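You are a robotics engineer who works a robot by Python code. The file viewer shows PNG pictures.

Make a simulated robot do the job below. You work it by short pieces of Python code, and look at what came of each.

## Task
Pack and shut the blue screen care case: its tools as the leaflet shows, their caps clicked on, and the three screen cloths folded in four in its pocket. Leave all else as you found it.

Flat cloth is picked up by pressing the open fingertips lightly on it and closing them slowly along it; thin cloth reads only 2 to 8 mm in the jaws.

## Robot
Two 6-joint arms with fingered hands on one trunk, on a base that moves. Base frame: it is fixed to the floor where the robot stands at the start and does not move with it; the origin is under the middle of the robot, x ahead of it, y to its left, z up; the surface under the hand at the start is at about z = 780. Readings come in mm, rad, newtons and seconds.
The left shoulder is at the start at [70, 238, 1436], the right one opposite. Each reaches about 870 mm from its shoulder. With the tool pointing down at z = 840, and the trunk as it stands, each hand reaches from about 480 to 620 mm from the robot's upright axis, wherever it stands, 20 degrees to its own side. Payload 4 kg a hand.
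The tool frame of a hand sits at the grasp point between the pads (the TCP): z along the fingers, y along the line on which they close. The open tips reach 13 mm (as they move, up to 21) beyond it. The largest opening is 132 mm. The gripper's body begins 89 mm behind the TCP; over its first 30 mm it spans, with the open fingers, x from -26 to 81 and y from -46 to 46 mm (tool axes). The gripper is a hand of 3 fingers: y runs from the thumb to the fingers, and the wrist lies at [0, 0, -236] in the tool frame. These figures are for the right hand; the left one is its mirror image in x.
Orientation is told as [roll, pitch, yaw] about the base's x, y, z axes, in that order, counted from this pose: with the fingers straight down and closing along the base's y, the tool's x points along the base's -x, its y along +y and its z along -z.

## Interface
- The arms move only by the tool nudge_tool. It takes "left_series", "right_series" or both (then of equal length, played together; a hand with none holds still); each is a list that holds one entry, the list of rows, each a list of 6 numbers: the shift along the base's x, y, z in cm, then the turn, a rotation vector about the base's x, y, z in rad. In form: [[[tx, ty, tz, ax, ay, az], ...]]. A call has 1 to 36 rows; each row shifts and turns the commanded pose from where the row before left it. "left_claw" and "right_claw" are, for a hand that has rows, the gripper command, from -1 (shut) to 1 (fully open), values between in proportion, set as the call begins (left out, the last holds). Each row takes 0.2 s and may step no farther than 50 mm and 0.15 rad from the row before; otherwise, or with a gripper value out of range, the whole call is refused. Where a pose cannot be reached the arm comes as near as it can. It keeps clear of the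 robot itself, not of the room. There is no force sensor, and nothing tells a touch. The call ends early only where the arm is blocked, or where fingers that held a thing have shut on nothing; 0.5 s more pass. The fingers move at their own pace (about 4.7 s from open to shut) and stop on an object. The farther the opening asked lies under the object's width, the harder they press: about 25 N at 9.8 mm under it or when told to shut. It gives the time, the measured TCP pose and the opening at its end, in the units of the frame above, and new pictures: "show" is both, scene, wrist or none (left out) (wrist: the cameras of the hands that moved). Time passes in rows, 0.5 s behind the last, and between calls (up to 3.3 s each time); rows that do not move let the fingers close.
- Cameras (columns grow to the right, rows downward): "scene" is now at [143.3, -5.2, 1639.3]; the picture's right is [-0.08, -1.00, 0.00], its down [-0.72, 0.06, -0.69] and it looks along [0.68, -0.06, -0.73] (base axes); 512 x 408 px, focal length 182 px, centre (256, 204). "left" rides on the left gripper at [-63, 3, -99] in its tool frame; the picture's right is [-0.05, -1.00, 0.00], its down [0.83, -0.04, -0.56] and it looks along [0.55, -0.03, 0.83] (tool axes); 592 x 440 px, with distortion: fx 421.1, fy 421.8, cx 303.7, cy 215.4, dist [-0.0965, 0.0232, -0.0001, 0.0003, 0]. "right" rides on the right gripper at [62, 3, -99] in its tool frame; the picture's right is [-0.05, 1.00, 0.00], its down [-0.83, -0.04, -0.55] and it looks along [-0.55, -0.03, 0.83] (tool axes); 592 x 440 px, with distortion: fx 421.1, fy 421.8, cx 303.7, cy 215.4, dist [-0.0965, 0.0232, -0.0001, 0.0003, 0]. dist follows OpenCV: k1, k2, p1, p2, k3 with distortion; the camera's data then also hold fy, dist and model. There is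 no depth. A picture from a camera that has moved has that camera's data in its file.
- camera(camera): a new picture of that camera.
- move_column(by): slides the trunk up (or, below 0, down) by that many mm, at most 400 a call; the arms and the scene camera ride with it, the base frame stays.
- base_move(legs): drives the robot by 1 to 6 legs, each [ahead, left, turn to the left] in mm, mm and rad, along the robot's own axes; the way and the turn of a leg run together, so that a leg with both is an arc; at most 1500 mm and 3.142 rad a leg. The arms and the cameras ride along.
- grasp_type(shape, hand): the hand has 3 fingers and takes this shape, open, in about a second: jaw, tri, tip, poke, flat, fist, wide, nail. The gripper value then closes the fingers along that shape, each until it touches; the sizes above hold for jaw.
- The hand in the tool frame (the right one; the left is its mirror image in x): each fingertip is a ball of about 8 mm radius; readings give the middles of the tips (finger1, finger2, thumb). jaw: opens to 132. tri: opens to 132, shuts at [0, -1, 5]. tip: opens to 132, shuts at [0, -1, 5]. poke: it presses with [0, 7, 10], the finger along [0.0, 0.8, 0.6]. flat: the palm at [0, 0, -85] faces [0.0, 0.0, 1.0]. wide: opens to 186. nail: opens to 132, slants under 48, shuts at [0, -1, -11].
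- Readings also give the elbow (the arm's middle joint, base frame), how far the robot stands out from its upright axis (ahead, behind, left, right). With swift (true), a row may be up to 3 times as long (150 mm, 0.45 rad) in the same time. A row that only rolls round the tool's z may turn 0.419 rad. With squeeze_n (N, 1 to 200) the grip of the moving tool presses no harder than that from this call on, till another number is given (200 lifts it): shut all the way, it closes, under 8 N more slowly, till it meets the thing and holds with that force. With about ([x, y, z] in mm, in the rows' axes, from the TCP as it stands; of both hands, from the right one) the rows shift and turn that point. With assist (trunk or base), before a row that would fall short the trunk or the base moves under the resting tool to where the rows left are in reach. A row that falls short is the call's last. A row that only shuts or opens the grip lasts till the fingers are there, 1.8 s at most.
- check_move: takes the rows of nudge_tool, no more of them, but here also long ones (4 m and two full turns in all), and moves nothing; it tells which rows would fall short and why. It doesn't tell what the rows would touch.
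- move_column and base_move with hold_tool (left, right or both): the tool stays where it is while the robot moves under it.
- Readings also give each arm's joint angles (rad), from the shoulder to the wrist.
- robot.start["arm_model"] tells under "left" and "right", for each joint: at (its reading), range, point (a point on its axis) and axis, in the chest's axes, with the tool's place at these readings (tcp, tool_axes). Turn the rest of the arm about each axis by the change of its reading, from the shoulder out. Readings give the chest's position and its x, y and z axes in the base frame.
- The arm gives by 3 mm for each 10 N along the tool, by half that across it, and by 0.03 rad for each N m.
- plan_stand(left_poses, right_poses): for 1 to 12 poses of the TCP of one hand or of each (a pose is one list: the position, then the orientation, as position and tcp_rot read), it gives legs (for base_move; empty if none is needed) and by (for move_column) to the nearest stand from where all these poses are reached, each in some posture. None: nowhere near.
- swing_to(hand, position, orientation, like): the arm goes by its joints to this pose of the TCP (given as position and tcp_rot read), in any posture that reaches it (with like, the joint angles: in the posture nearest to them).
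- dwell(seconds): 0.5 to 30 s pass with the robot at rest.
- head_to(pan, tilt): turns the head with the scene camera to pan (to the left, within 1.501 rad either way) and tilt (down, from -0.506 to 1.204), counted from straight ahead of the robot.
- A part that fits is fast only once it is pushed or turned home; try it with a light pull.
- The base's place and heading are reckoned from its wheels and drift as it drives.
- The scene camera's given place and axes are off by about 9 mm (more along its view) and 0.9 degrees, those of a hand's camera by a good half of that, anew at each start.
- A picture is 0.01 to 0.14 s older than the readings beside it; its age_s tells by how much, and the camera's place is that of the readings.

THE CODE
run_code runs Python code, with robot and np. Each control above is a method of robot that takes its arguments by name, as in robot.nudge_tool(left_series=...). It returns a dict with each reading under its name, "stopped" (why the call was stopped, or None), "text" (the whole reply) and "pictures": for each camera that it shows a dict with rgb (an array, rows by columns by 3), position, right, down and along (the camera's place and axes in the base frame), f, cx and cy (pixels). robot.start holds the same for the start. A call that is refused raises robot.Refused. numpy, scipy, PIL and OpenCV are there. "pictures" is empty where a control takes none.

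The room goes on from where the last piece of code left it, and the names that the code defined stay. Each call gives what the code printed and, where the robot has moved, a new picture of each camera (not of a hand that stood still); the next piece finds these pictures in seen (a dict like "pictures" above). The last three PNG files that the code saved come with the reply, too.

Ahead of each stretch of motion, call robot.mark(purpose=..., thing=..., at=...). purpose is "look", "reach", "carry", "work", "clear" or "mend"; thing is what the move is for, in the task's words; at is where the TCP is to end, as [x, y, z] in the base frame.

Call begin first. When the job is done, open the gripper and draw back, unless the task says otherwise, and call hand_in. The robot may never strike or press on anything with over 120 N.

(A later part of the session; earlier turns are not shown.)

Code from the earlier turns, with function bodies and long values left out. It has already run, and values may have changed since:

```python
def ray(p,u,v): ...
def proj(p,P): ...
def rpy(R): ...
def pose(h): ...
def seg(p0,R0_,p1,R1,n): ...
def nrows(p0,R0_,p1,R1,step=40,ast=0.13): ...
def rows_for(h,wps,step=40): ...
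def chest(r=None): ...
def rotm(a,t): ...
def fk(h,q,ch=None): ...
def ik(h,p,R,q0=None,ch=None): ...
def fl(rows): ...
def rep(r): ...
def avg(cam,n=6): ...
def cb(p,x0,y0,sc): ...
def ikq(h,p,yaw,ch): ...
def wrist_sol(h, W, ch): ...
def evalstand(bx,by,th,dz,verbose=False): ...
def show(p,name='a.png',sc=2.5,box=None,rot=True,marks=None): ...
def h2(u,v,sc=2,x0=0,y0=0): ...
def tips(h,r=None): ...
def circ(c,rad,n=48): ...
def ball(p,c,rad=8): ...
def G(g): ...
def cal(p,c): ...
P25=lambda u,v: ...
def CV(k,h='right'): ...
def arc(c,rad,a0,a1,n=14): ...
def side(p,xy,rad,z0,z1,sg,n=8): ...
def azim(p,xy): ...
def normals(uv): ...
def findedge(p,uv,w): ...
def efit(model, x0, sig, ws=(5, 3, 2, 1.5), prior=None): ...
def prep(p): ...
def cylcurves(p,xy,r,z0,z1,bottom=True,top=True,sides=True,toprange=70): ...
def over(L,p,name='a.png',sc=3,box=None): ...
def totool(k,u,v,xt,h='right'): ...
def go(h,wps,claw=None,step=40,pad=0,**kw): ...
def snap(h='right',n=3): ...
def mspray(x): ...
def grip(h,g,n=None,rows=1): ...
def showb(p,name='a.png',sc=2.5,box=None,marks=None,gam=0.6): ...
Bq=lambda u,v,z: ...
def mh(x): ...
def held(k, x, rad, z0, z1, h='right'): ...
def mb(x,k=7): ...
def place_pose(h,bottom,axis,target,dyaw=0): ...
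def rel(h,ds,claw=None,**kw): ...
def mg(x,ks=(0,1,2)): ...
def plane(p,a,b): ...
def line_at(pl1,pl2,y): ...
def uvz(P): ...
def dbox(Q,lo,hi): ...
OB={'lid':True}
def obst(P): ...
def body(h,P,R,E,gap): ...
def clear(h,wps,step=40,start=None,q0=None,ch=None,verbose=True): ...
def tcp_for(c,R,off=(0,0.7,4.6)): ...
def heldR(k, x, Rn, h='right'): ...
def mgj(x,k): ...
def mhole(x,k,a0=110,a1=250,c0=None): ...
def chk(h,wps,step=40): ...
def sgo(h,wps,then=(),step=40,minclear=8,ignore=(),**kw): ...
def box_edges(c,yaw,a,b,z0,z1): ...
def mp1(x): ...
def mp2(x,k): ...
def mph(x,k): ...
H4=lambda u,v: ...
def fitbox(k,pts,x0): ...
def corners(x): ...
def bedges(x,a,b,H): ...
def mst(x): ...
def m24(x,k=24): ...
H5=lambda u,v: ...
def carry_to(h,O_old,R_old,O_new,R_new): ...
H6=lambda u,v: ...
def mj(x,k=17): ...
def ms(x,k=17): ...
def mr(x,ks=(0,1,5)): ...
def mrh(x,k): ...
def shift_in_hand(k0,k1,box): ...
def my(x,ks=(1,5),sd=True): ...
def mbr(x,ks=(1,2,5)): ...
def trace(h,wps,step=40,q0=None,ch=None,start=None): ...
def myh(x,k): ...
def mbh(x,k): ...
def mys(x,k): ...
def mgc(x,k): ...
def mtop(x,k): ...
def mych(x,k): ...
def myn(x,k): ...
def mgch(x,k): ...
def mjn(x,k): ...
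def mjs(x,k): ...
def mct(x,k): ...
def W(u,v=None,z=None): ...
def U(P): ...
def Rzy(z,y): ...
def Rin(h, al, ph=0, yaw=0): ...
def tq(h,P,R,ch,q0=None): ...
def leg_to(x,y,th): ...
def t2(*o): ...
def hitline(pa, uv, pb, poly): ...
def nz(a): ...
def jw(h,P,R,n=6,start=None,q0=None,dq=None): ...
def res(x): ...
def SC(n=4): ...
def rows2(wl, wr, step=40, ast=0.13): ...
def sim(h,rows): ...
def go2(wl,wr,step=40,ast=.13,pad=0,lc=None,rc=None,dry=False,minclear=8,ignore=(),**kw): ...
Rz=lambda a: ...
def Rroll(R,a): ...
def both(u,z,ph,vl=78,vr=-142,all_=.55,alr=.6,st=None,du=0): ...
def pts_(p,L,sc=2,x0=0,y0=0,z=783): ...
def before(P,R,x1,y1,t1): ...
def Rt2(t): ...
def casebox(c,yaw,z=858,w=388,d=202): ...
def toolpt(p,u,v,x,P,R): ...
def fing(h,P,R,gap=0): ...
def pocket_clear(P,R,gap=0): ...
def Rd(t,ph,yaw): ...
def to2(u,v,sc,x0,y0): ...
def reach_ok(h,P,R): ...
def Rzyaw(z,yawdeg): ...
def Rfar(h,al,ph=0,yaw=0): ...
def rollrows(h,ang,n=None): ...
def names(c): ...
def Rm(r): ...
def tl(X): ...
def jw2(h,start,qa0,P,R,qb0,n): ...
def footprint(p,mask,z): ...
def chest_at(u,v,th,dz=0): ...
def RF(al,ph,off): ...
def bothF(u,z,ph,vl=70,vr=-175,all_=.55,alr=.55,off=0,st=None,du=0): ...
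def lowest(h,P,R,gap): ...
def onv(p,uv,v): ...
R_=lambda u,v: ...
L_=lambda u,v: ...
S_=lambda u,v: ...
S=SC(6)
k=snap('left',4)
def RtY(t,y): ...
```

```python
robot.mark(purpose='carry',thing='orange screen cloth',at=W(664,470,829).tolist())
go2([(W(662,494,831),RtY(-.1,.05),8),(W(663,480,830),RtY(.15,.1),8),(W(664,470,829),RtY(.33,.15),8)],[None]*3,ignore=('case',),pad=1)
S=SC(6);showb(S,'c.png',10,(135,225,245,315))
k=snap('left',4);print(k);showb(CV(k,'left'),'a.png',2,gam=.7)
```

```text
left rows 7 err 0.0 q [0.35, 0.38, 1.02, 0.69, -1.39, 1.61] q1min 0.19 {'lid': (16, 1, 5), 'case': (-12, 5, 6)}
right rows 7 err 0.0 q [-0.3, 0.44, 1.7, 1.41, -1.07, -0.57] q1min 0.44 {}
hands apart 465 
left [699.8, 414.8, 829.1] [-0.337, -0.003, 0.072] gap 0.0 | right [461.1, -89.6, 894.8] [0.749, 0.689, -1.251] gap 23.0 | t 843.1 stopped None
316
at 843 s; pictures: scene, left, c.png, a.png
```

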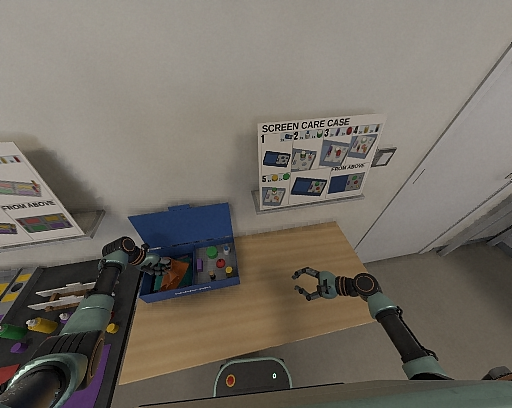

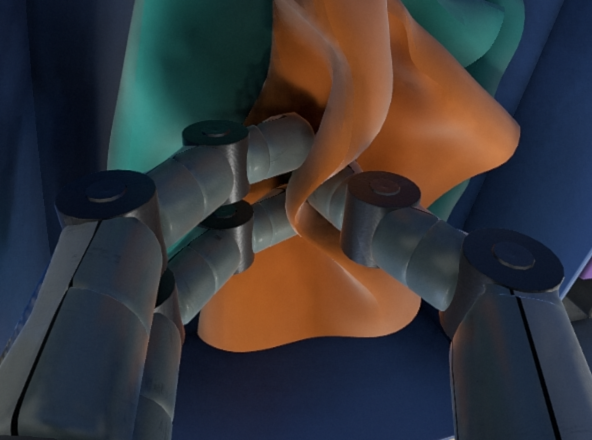

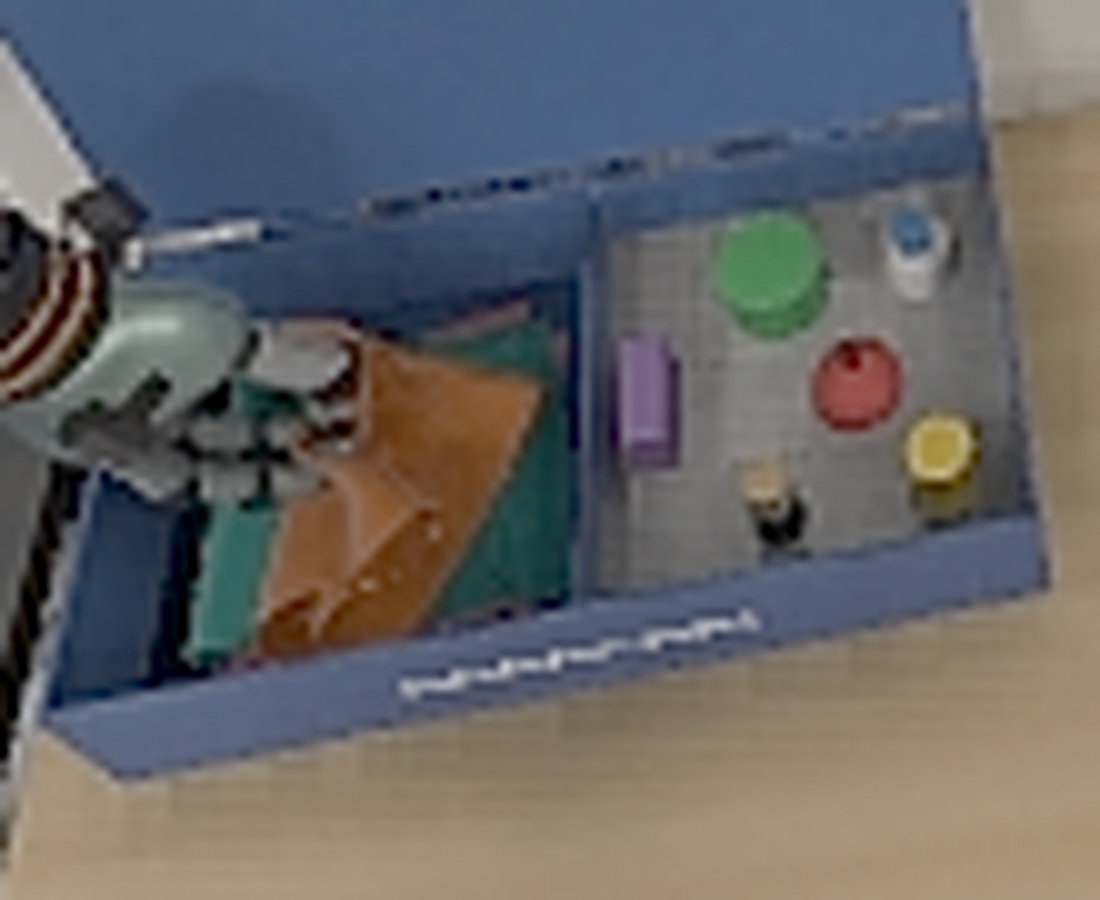

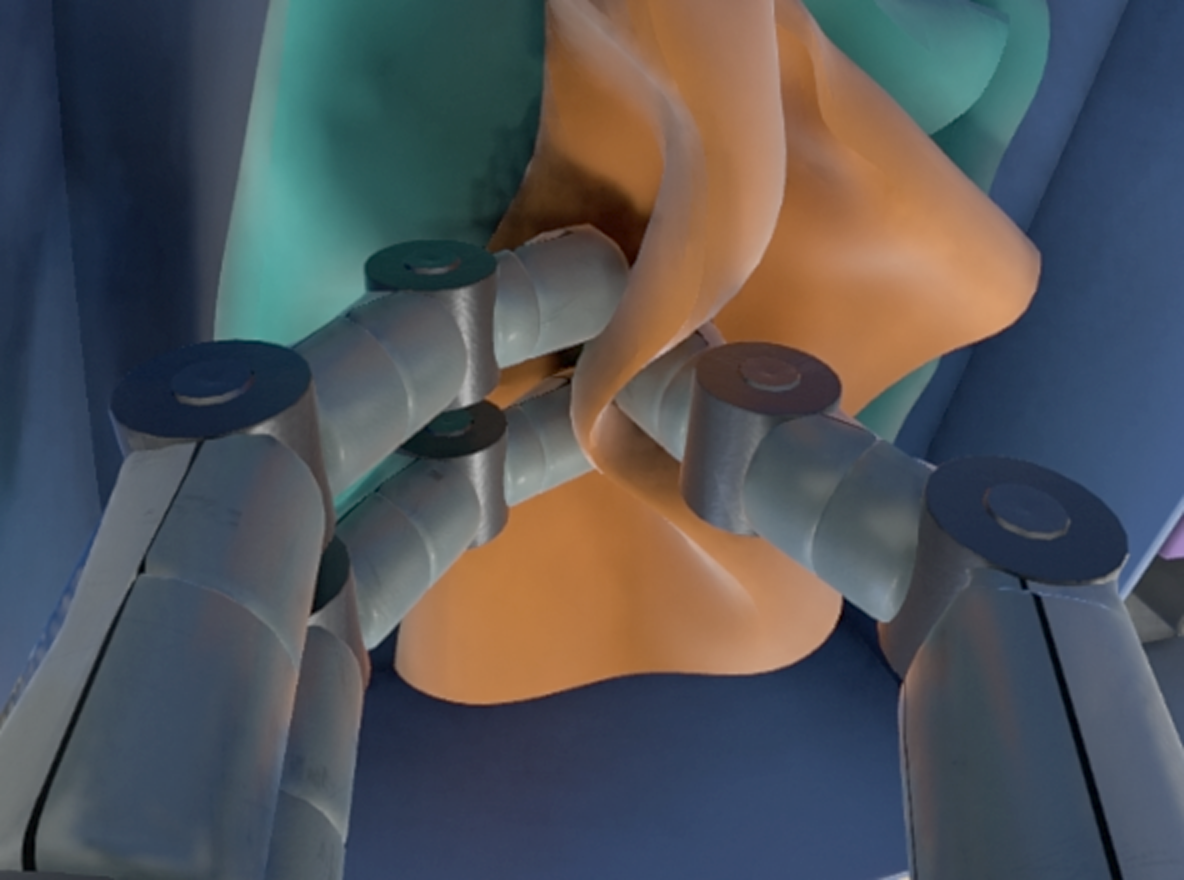

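```python
P1=[(W(665,474,865),RtY(.28,.08),20),(W(664,462,920),RtY(.2,0),25),(W(662,435,952),RtY(.1,0),20),(W(660,400,956),RtY(.05,0),15)]
go2(P1,[None]*4,ignore=('case',),dry=True)
for v,z,t in ((470,865,.5),(478,860,.5),(478,855,.45),(480,850,.4),(480,870,.6)):
    print(v,z,t,pocket_clear(W(660,v,z),Rt2(t),0)['left'],pocket_clear(W(660,v,z),Rt2(t),22)['left'])
robot.mark(purpose='mend',thing='orange screen cloth',at=W(660,400,956).tolist())
go2(P1,[None]*4,ignore=('case',),pad=1)
S=SC(6);showb(S,'c.png',10,(135,215,245,305))
k=snap('left',4);print(k);showb(CV(k,'left'),'a.png',2,gam=.7)
```

```text
left rows 11 err 0.0 q [0.39, 0.15, 1.51, 0.2, -1.89, 1.72] q1min 0.15 {'lid': (19, 1, 5), 'case': (8, 0, 6)}
right rows 11 err 0.0 q [-0.3, 0.44, 1.7, 1.41, -1.07, -0.57] q1min 0.44 {}
hands apart 444 
470 865 0.5 22.7 16.3
478 860 0.5 13.4 7.2
478 855 0.45 12.4 6.1
480 850 0.4 10.1 3.8
480 870 0.6 15.0 9.1
left rows 12 err 0.0 q [0.39, 0.15, 1.51, 0.2, -1.89, 1.72] q1min 0.15 {'lid': (19, 1, 5), 'case': (8, 0, 6)}
right rows 12 err 0.0 q [-0.3, 0.44, 1.7, 1.41, -1.07, -0.57] q1min 0.44 {}
hands apart 444 
left [689.2, 344.5, 956.3] [-0.045, 0.005, -0.08] gap 0.0 | right [461.1, -90.0, 894.7] [0.749, 0.689, -1.251] gap 23.0 | t 845.7 stopped None
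317
at 847 s; pictures: scene, left, c.png, a.png
```

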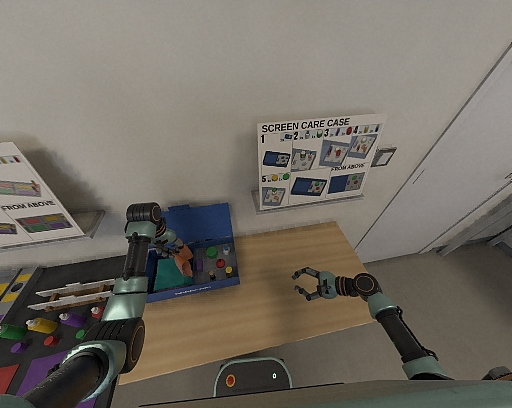

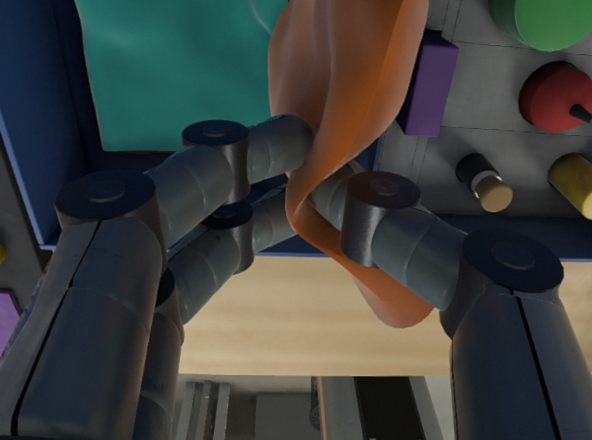

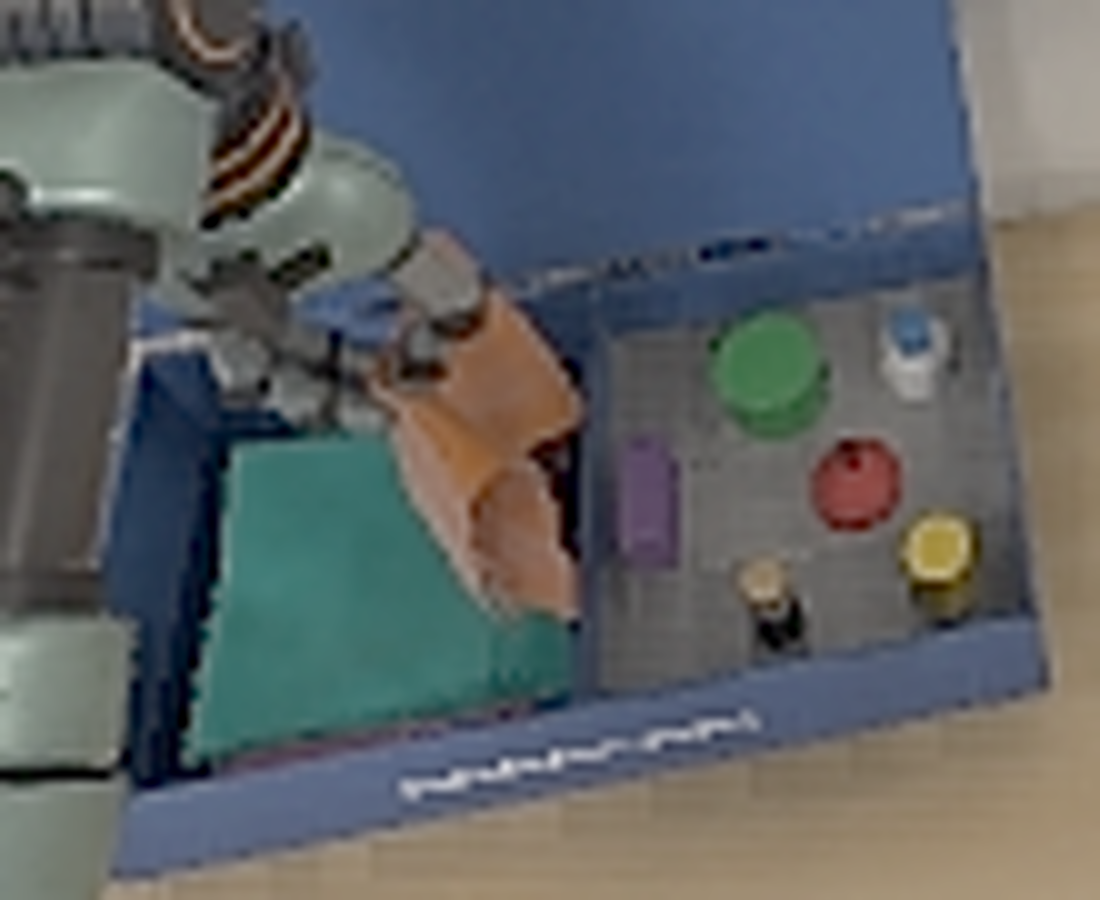

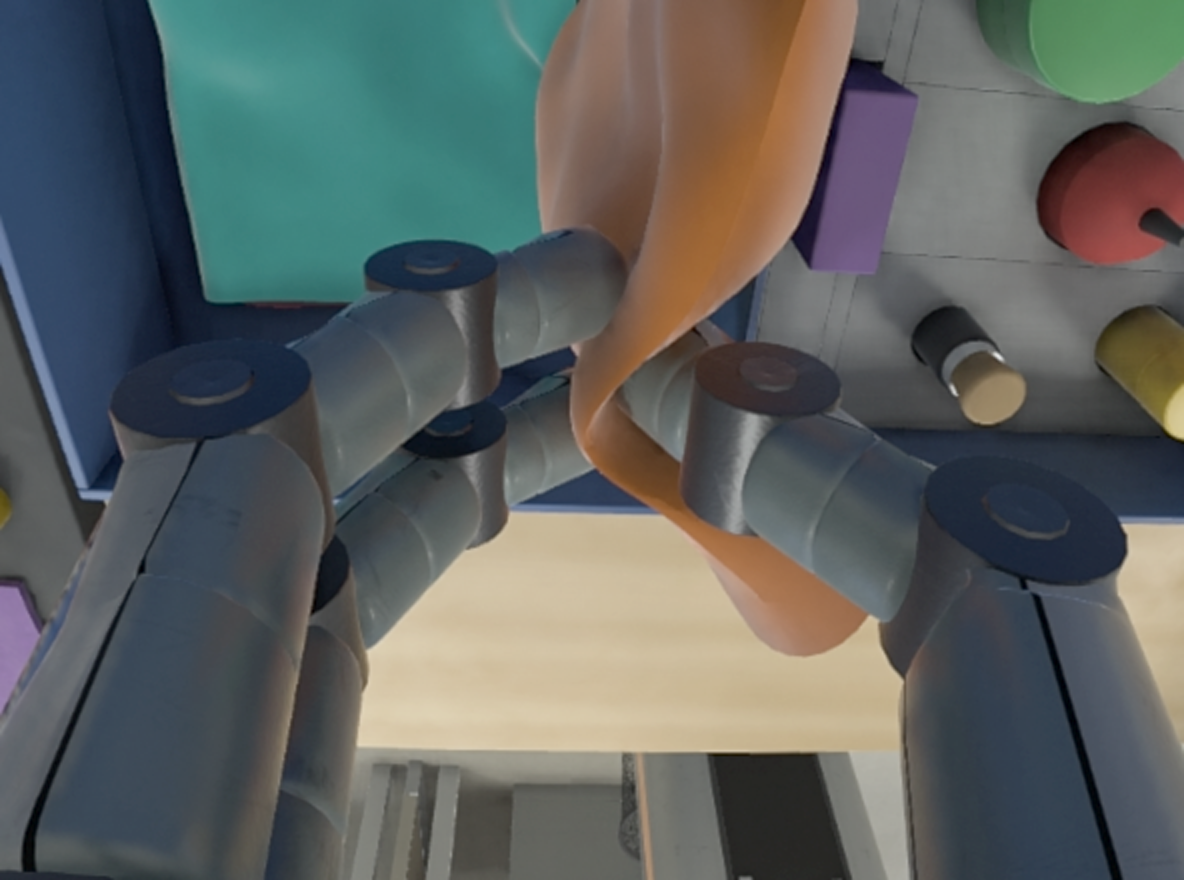

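```python
kr=snap('right',4);print(kr);showb(CV(kr,'right'),'a.png',2,gam=.7)
print(proj(CV(kr,'right'),W(660,400,900)))
showb(S,'c.png',20,(165,235,205,285))
```

```text
318
[[ 435.7 -364.2]]
at 847 s; pictures: a.png, c.png
```

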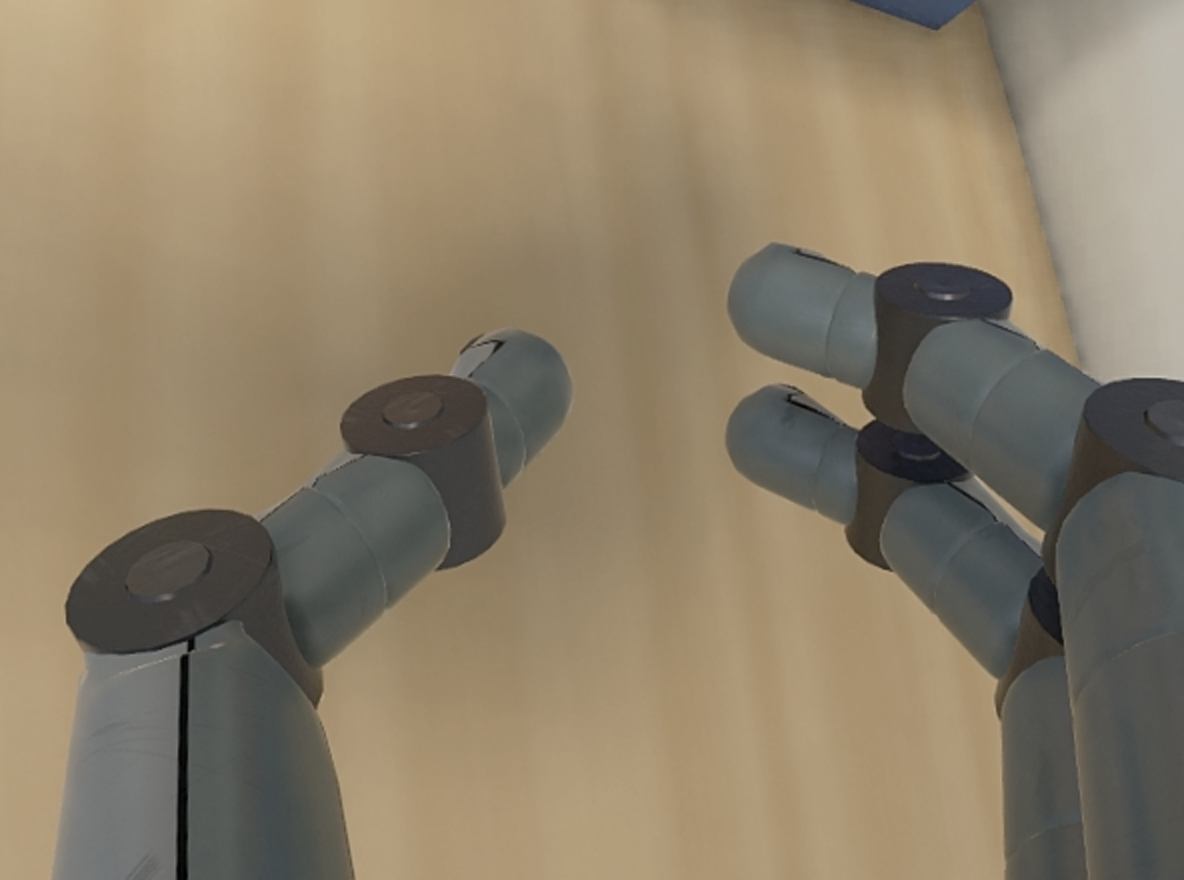

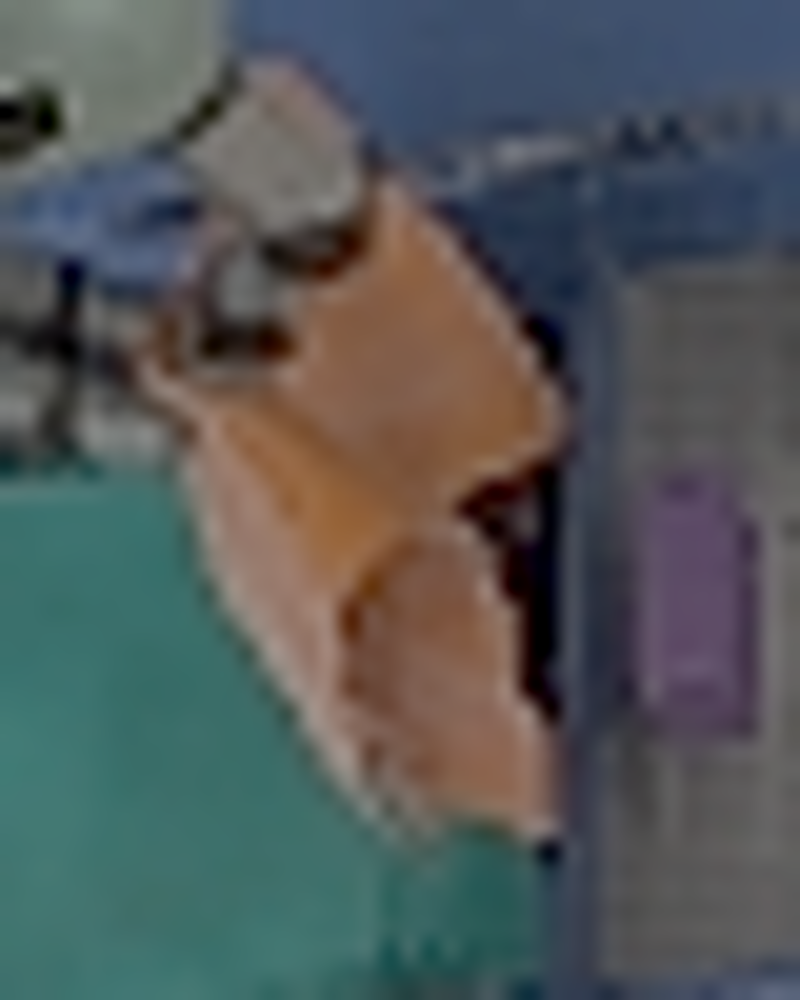

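```python
print(U(pose('left')[0]))
for z in (810,830): pts_(S,dict(nearR=(545,835),nearL=(410,835),far=(565,420)),20,165,235,z)
P2=[(W(662,404,938),Rt2(.15),12),(W(663,420,918),Rt2(.28),12),(W(664,442,898),Rt2(.4),12),(W(664,462,878),Rt2(.48),12),(W(664,476,858),Rt2(.5),12)]
go2(P2,[None]*5,ignore=('case',),dry=True)
print([pocket_clear(p,R,0) for p,R,_ in P2][-2:])
```

```text
[659.1 399.1 956.3]
nearR [619. 365.]; nearL [626. 394.]; far [721. 362.]; 
nearR [610. 360.]; nearL [616. 388.]; far [709. 357.]; 
left rows 14 err 0.0 q [0.41, 0.45, 0.92, 0.92, -1.48, 1.37] q1min 0.18 {'ledge2': (-6, 13, 0), 'lid': (16, 13, 5), 'case': (6, 13, 6)}
right rows 14 err 0.0 q [-0.3, 0.44, 1.7, 1.41, -1.07, -0.57] q1min 0.44 {}
hands apart 448 
[{'front': 83.6, 'back': 69.9, 'div': 91.8, 'left': 38.5}, {'front': 81.5, 'back': 68.0, 'div': 97.7, 'left': 13.6}]
at 847 s; pictures: scene
```

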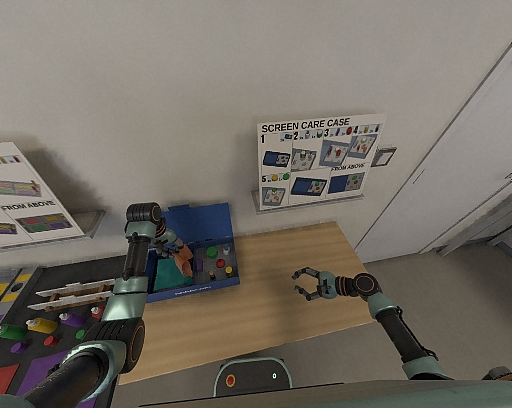

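```python
P2=[(W(661,406,938),Rt2(.14),12),(W(662,421,918),Rt2(.24),12),(W(662,442,898),Rt2(.32),12),(W(662,460,880),Rt2(.35),12)]
go2(P2+[(W(661,476,856),Rt2(.33),12)],[None]*5,ignore=('case',),dry=True)
robot.mark(purpose='carry',thing='orange screen cloth',at=W(662,460,880).tolist())
go2(P2,[None]*4,ignore=('case',))
S=SC(6);showb(S,'c.png',10,(135,215,245,305))
k=snap('left',4);print(k);showb(CV(k,'left'),'a.png',2,gam=.7)
```

```text
left rows 14 err 0.0 q [0.36, 0.41, 1.08, 0.71, -1.5, 1.5] q1min 0.18 {'lid': (19, 13, 5), 'case': (15, 13, 6)}
right rows 14 err 0.0 q [-0.3, 0.44, 1.7, 1.41, -1.07, -0.57] q1min 0.44 {}
hands apart 448 
left rows 11 err 0.0 q [0.35, 0.4, 1.18, 0.73, -1.56, 1.56] q1min 0.18 {'lid': (20, 10, 5)}
right rows 11 err 0.0 q [-0.3, 0.44, 1.7, 1.41, -1.07, -0.57] q1min 0.44 {}
hands apart 448 
left [697.6, 406.6, 878.8] [-0.349, -0.007, -0.086] gap 0.0 | right [460.9, -90.2, 895.1] [0.749, 0.689, -1.251] gap 23.0 | t 850.0 stopped None
319
at 850 s; pictures: scene, left, c.png, a.png
```

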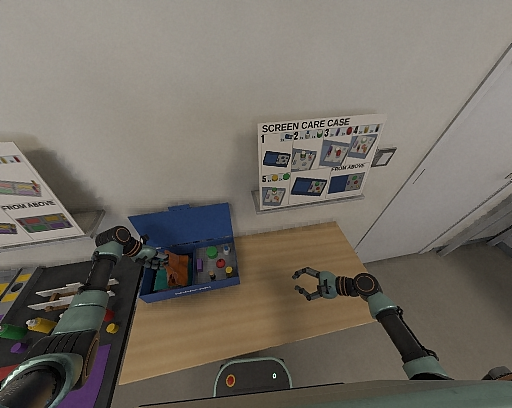

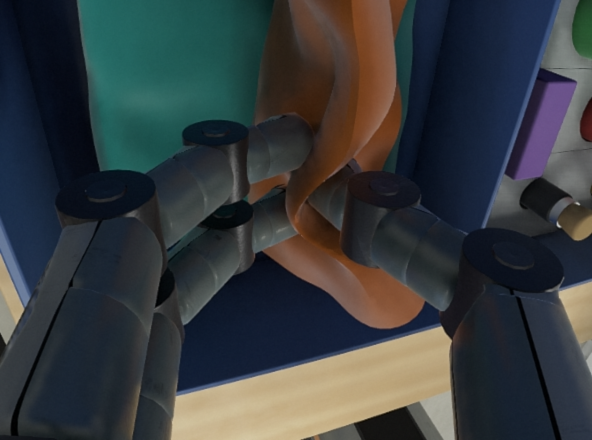

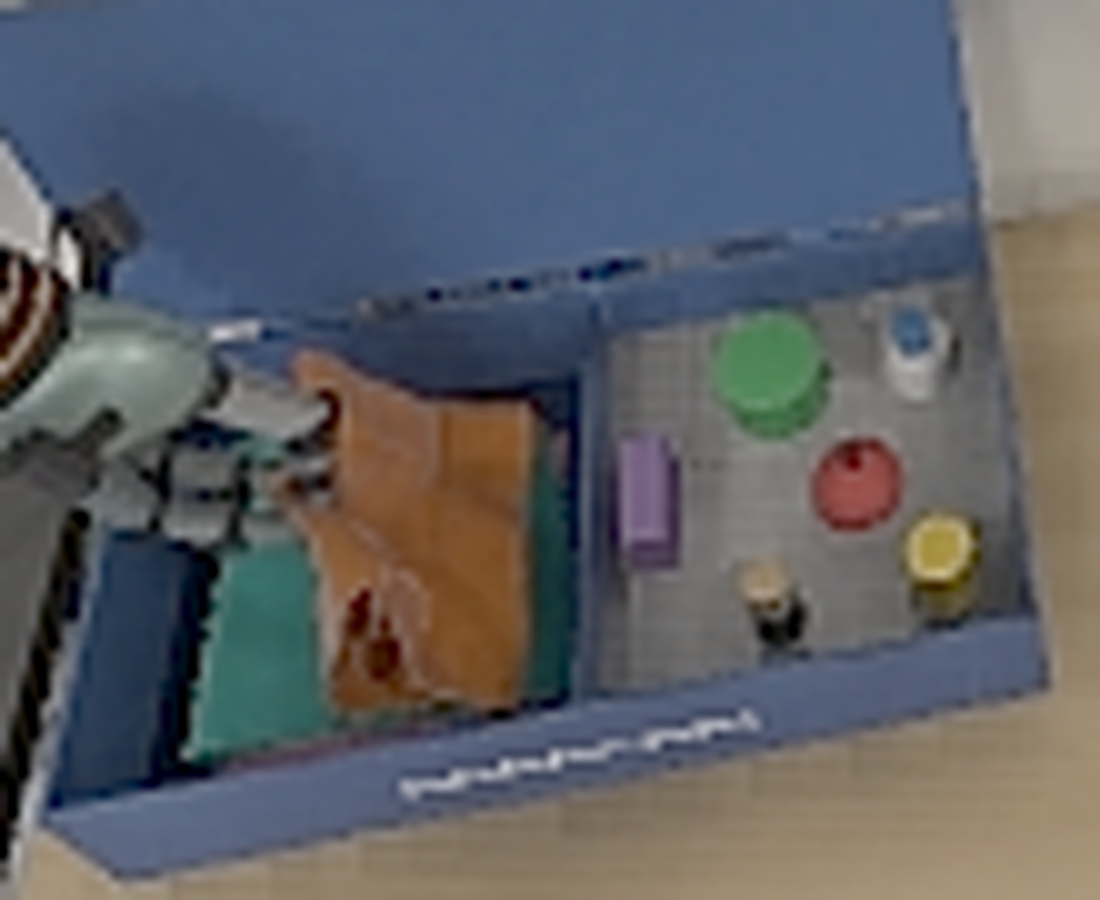

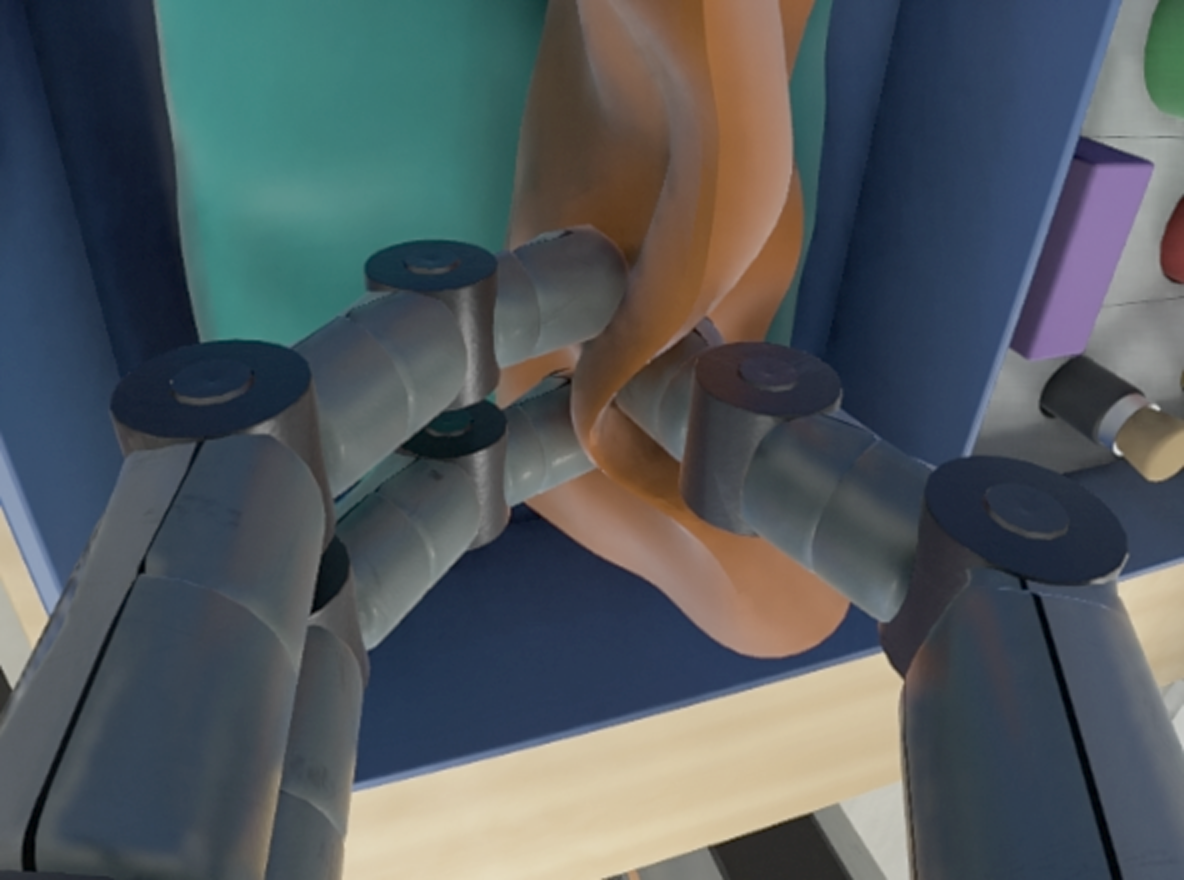

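```python
print(t2((k,835,625),(S,*to2(422,600,10,135,215))));pts_(S,dict(nearC=(520,700),farC=(530,405),foot=(335,700)),10,135,215,808)
P3=[(W(661,473,873),Rt2(.3),8),(W(661,485,860),Rt2(.15),9),(W(660,496,846),Rt2(-.08),9),(W(660,505,836),Rt2(-.28),9),(W(659,508,858),Rt2(-.22),12),(W(654,500,895),Rt2(-.08),25),(W(640,482,940),Rt2(.08),30)]
print([pocket_clear(p,R,20)['left'] for p,R,_ in P3])
go2(P3,[None]*len(P3),ignore=('case',),dry=True)
```

```text
(array([603.1, 409.5, 881.5]), [4.1, 4.1])
nearC [589. 387.]; farC [730. 388.]; foot [606. 464.]; 
[32.7, 20.9, 12.1, 6.6, 10.5, 38.6, 83.6]
left rows 14 err 0.0 q [0.28, 0.4, 1.53, 0.48, -1.81, 1.72] q1min 0.17 {'lid': (18, 7, 5), 'case': (-1, 7, 8)}
right rows 14 err 0.0 q [-0.3, 0.44, 1.7, 1.41, -1.07, -0.57] q1min 0.44 {}
hands apart 460
at 850 s; pictures: scene
```

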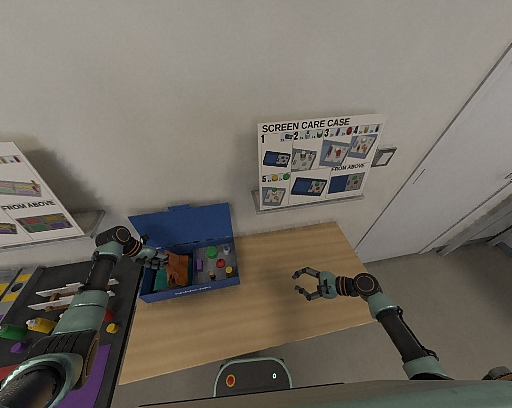

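```python
P3=[(W(660,472,875),RtY(.3,-.1),7),(W(652,485,861),RtY(.15,-.15),9),(W(644,496,846),RtY(-.08,-.1),9),(W(640,505,835),RtY(-.28,0),9),(W(640,508,858),Rt2(-.22),12),(W(640,500,895),Rt2(-.08),25),(W(640,482,940),Rt2(.08),30)]
print([pocket_clear(p,R,20)['left'] for p,R,_ in P3])
robot.mark(purpose='clear',thing='orange screen cloth',at=W(640,482,940).tolist())
go2(P3,[None]*len(P3),ignore=('case',),lc=G(20),pad=1)
S=SC(6);showb(S,'c.png',10,(135,215,245,305))
k=snap('left',4);print(k);showb(CV(k,'left'),'a.png',2,gam=.7)
```

```text
[34.3, 20.3, 11.2, 6.5, 10.5, 38.6, 83.6]
left rows 17 err 0.0 q [0.28, 0.4, 1.53, 0.48, -1.81, 1.72] q1min 0.18 {'lid': (19, 1, 5), 'case': (-2, 9, 8)}
right rows 17 err 0.0 q [-0.3, 0.44, 1.7, 1.41, -1.07, -0.57] q1min 0.44 {}
hands apart 462 
left [675.7, 428.1, 940.4] [-0.085, 0.003, -0.077] gap 19.5 | right [460.7, -90.4, 895.0] [0.749, 0.689, -1.251] gap 23.0 | t 853.7 stopped None
320
at 854 s; pictures: scene, left, c.png, a.png
```

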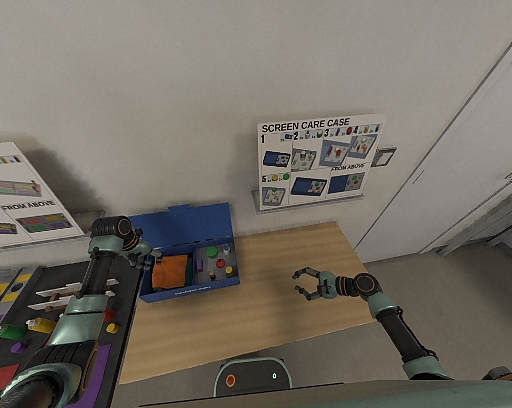

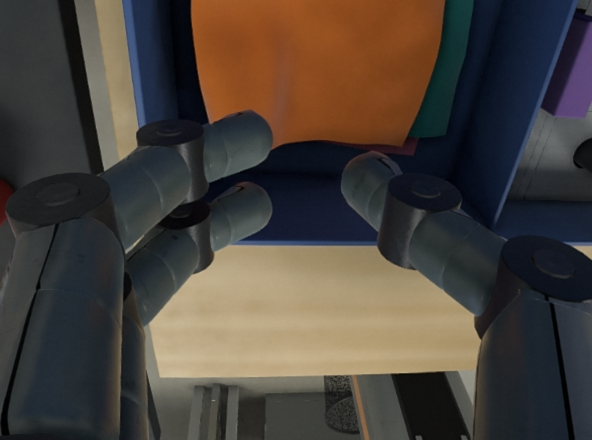

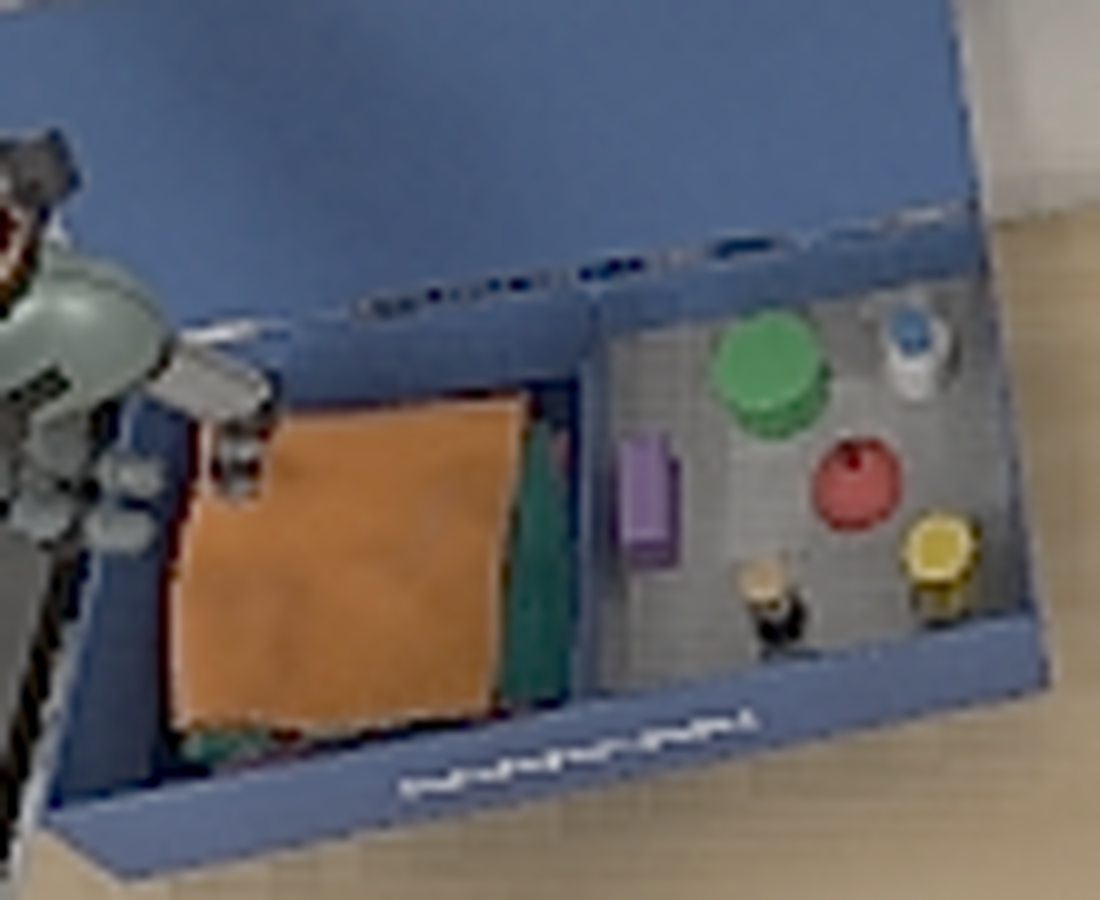

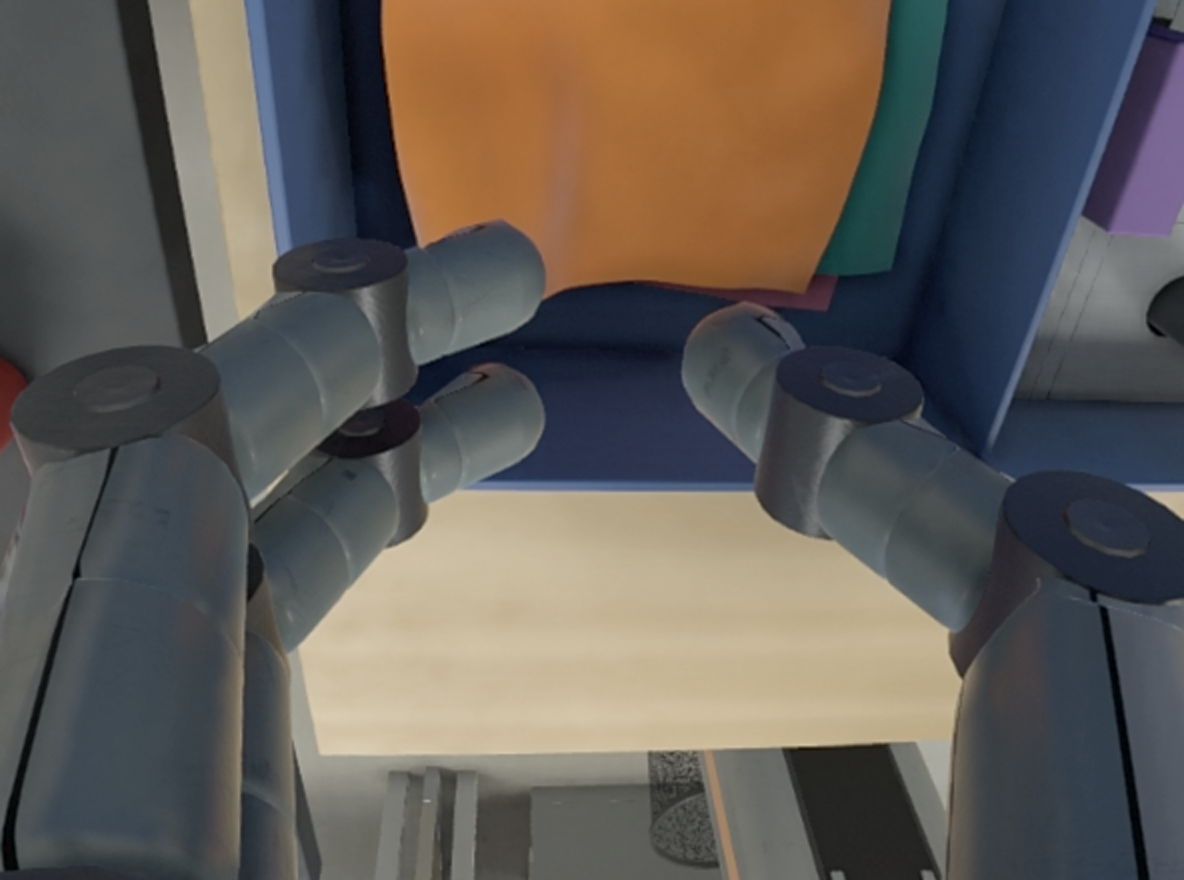

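```python
S=SC(10);showb(S,'c.png',8,(120,190,270,310))
showb(S,'b.png',20,(145,248,200,298))
print(t2((k,808,293),(S,*to2(490,705,10,135,215))))
pts_(S,dict(nearR=(490,705),farR=(525,395),nearL=(175,730),farL=(200,425)),10,135,215,815)
print(OB)
```

```text
(array([591.3, 401.8, 801.6]), [1.1, 1.1])
nearR [586. 397.]; farR [731. 388.]; nearL [604. 525.]; farL [749. 537.]; 
{'lid': True}
at 854 s; pictures: c.png, b.png
```

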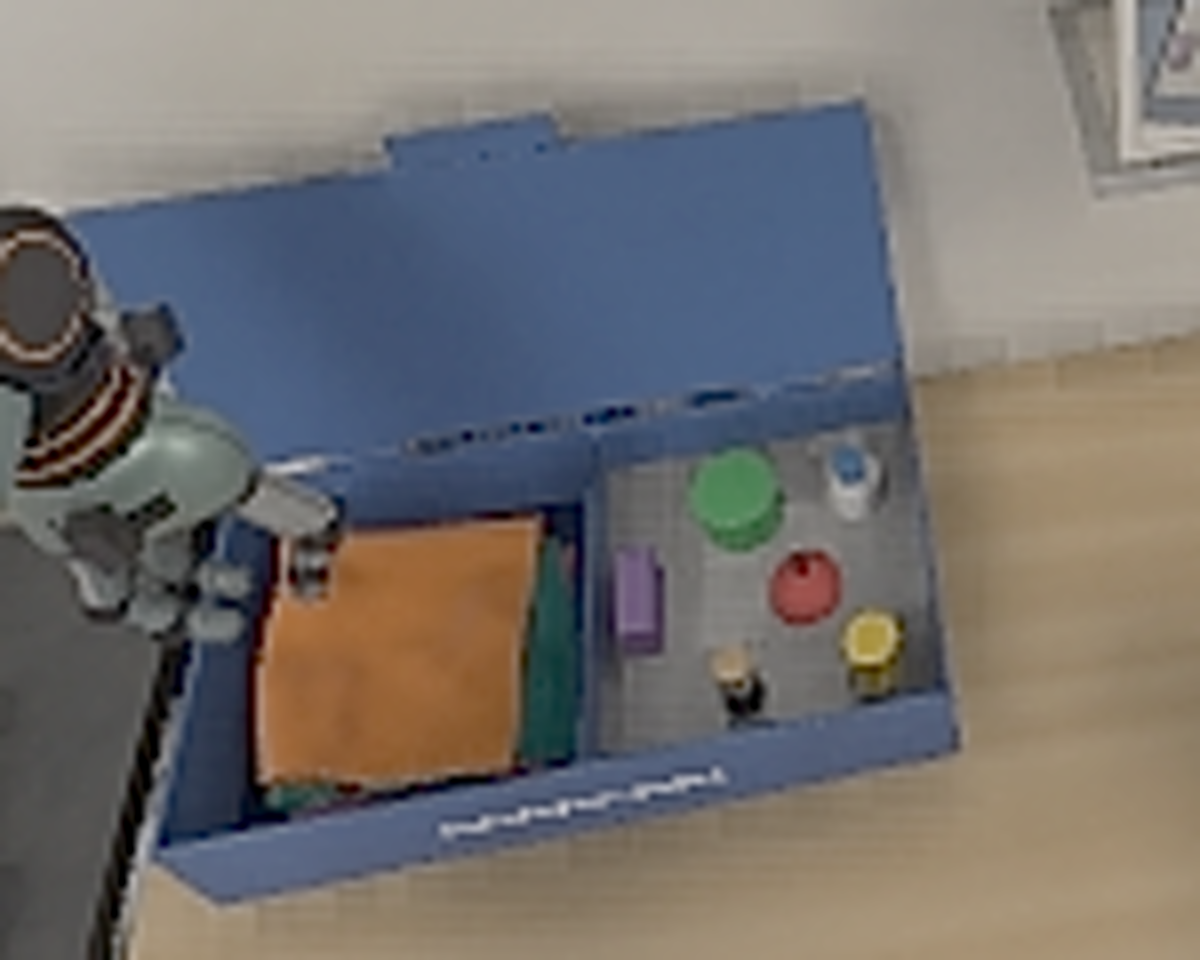

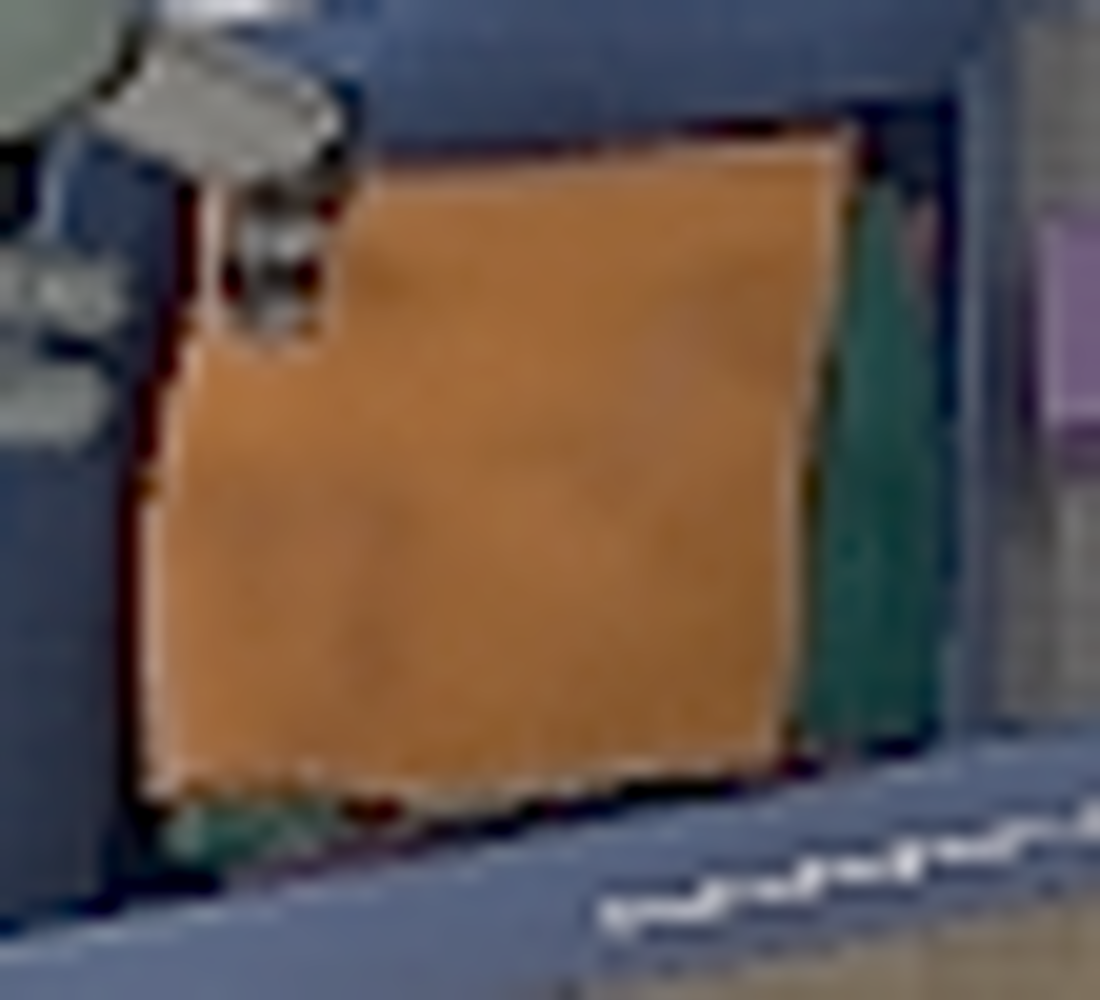

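```python
def onu(p,uv,u):
    o,d=ray(p,*uv);o=U(o);d=U(o*0+d+W(0,0,0))-U(W(0,0,0));t=(u-o[0])/d[0];return (o+t*d).round(1)
L=dict(topR=(863,100),tabR=(549,113),tabL=(387,139),tabRb=(558,146),tabLb=(396,172),hingeR=(898,368),hingeM=(600,417))
try:
    for n,uv in L.items(): print(n,[onu(S,h2(*uv,8,120,190),u).tolist() for u in ((760,765) if 'hinge' in n else (775,785))])
except Exception as e: print(e)
pts_(S,dict(tb1=(917,380),tb2=(1195,338),fr=(960,747),fl=(218,905)),8,120,190,779.5)
pts_(S,dict(frT=(950,690),flT=(157,852),brT=(902,372),blT=(235,480)),8,120,190,858)
```

```text
topR [[775.0, 161.8, 1075.6], [785.0, 161.8, 1065.7]]
tabR [[775.0, 311.3, 1099.2], [785.0, 314.1, 1089.8]]
tabL [[775.0, 386.4, 1098.1], [785.0, 390.5, 1088.7]]
tabRb [[775.0, 312.9, 1076.1], [785.0, 315.7, 1066.2]]
tabLb [[775.0, 389.7, 1075.3], [785.0, 393.9, 1065.4]]
hingeR [[760.0, 166.0, 857.9], [765.0, 166.0, 850.7]]
hingeM [[760.0, 342.2, 863.3], [765.0, 343.9, 856.2]]
tb1 [802. 155.]; tb2 [795. -37.]; fr [557. 165.]; fl [561. 552.]; 
frT [556. 165.]; flT [562. 548.]; brT [756. 164.]; blT [766. 547.];
at 854 s; pictures: none, as the robot has not moved
```

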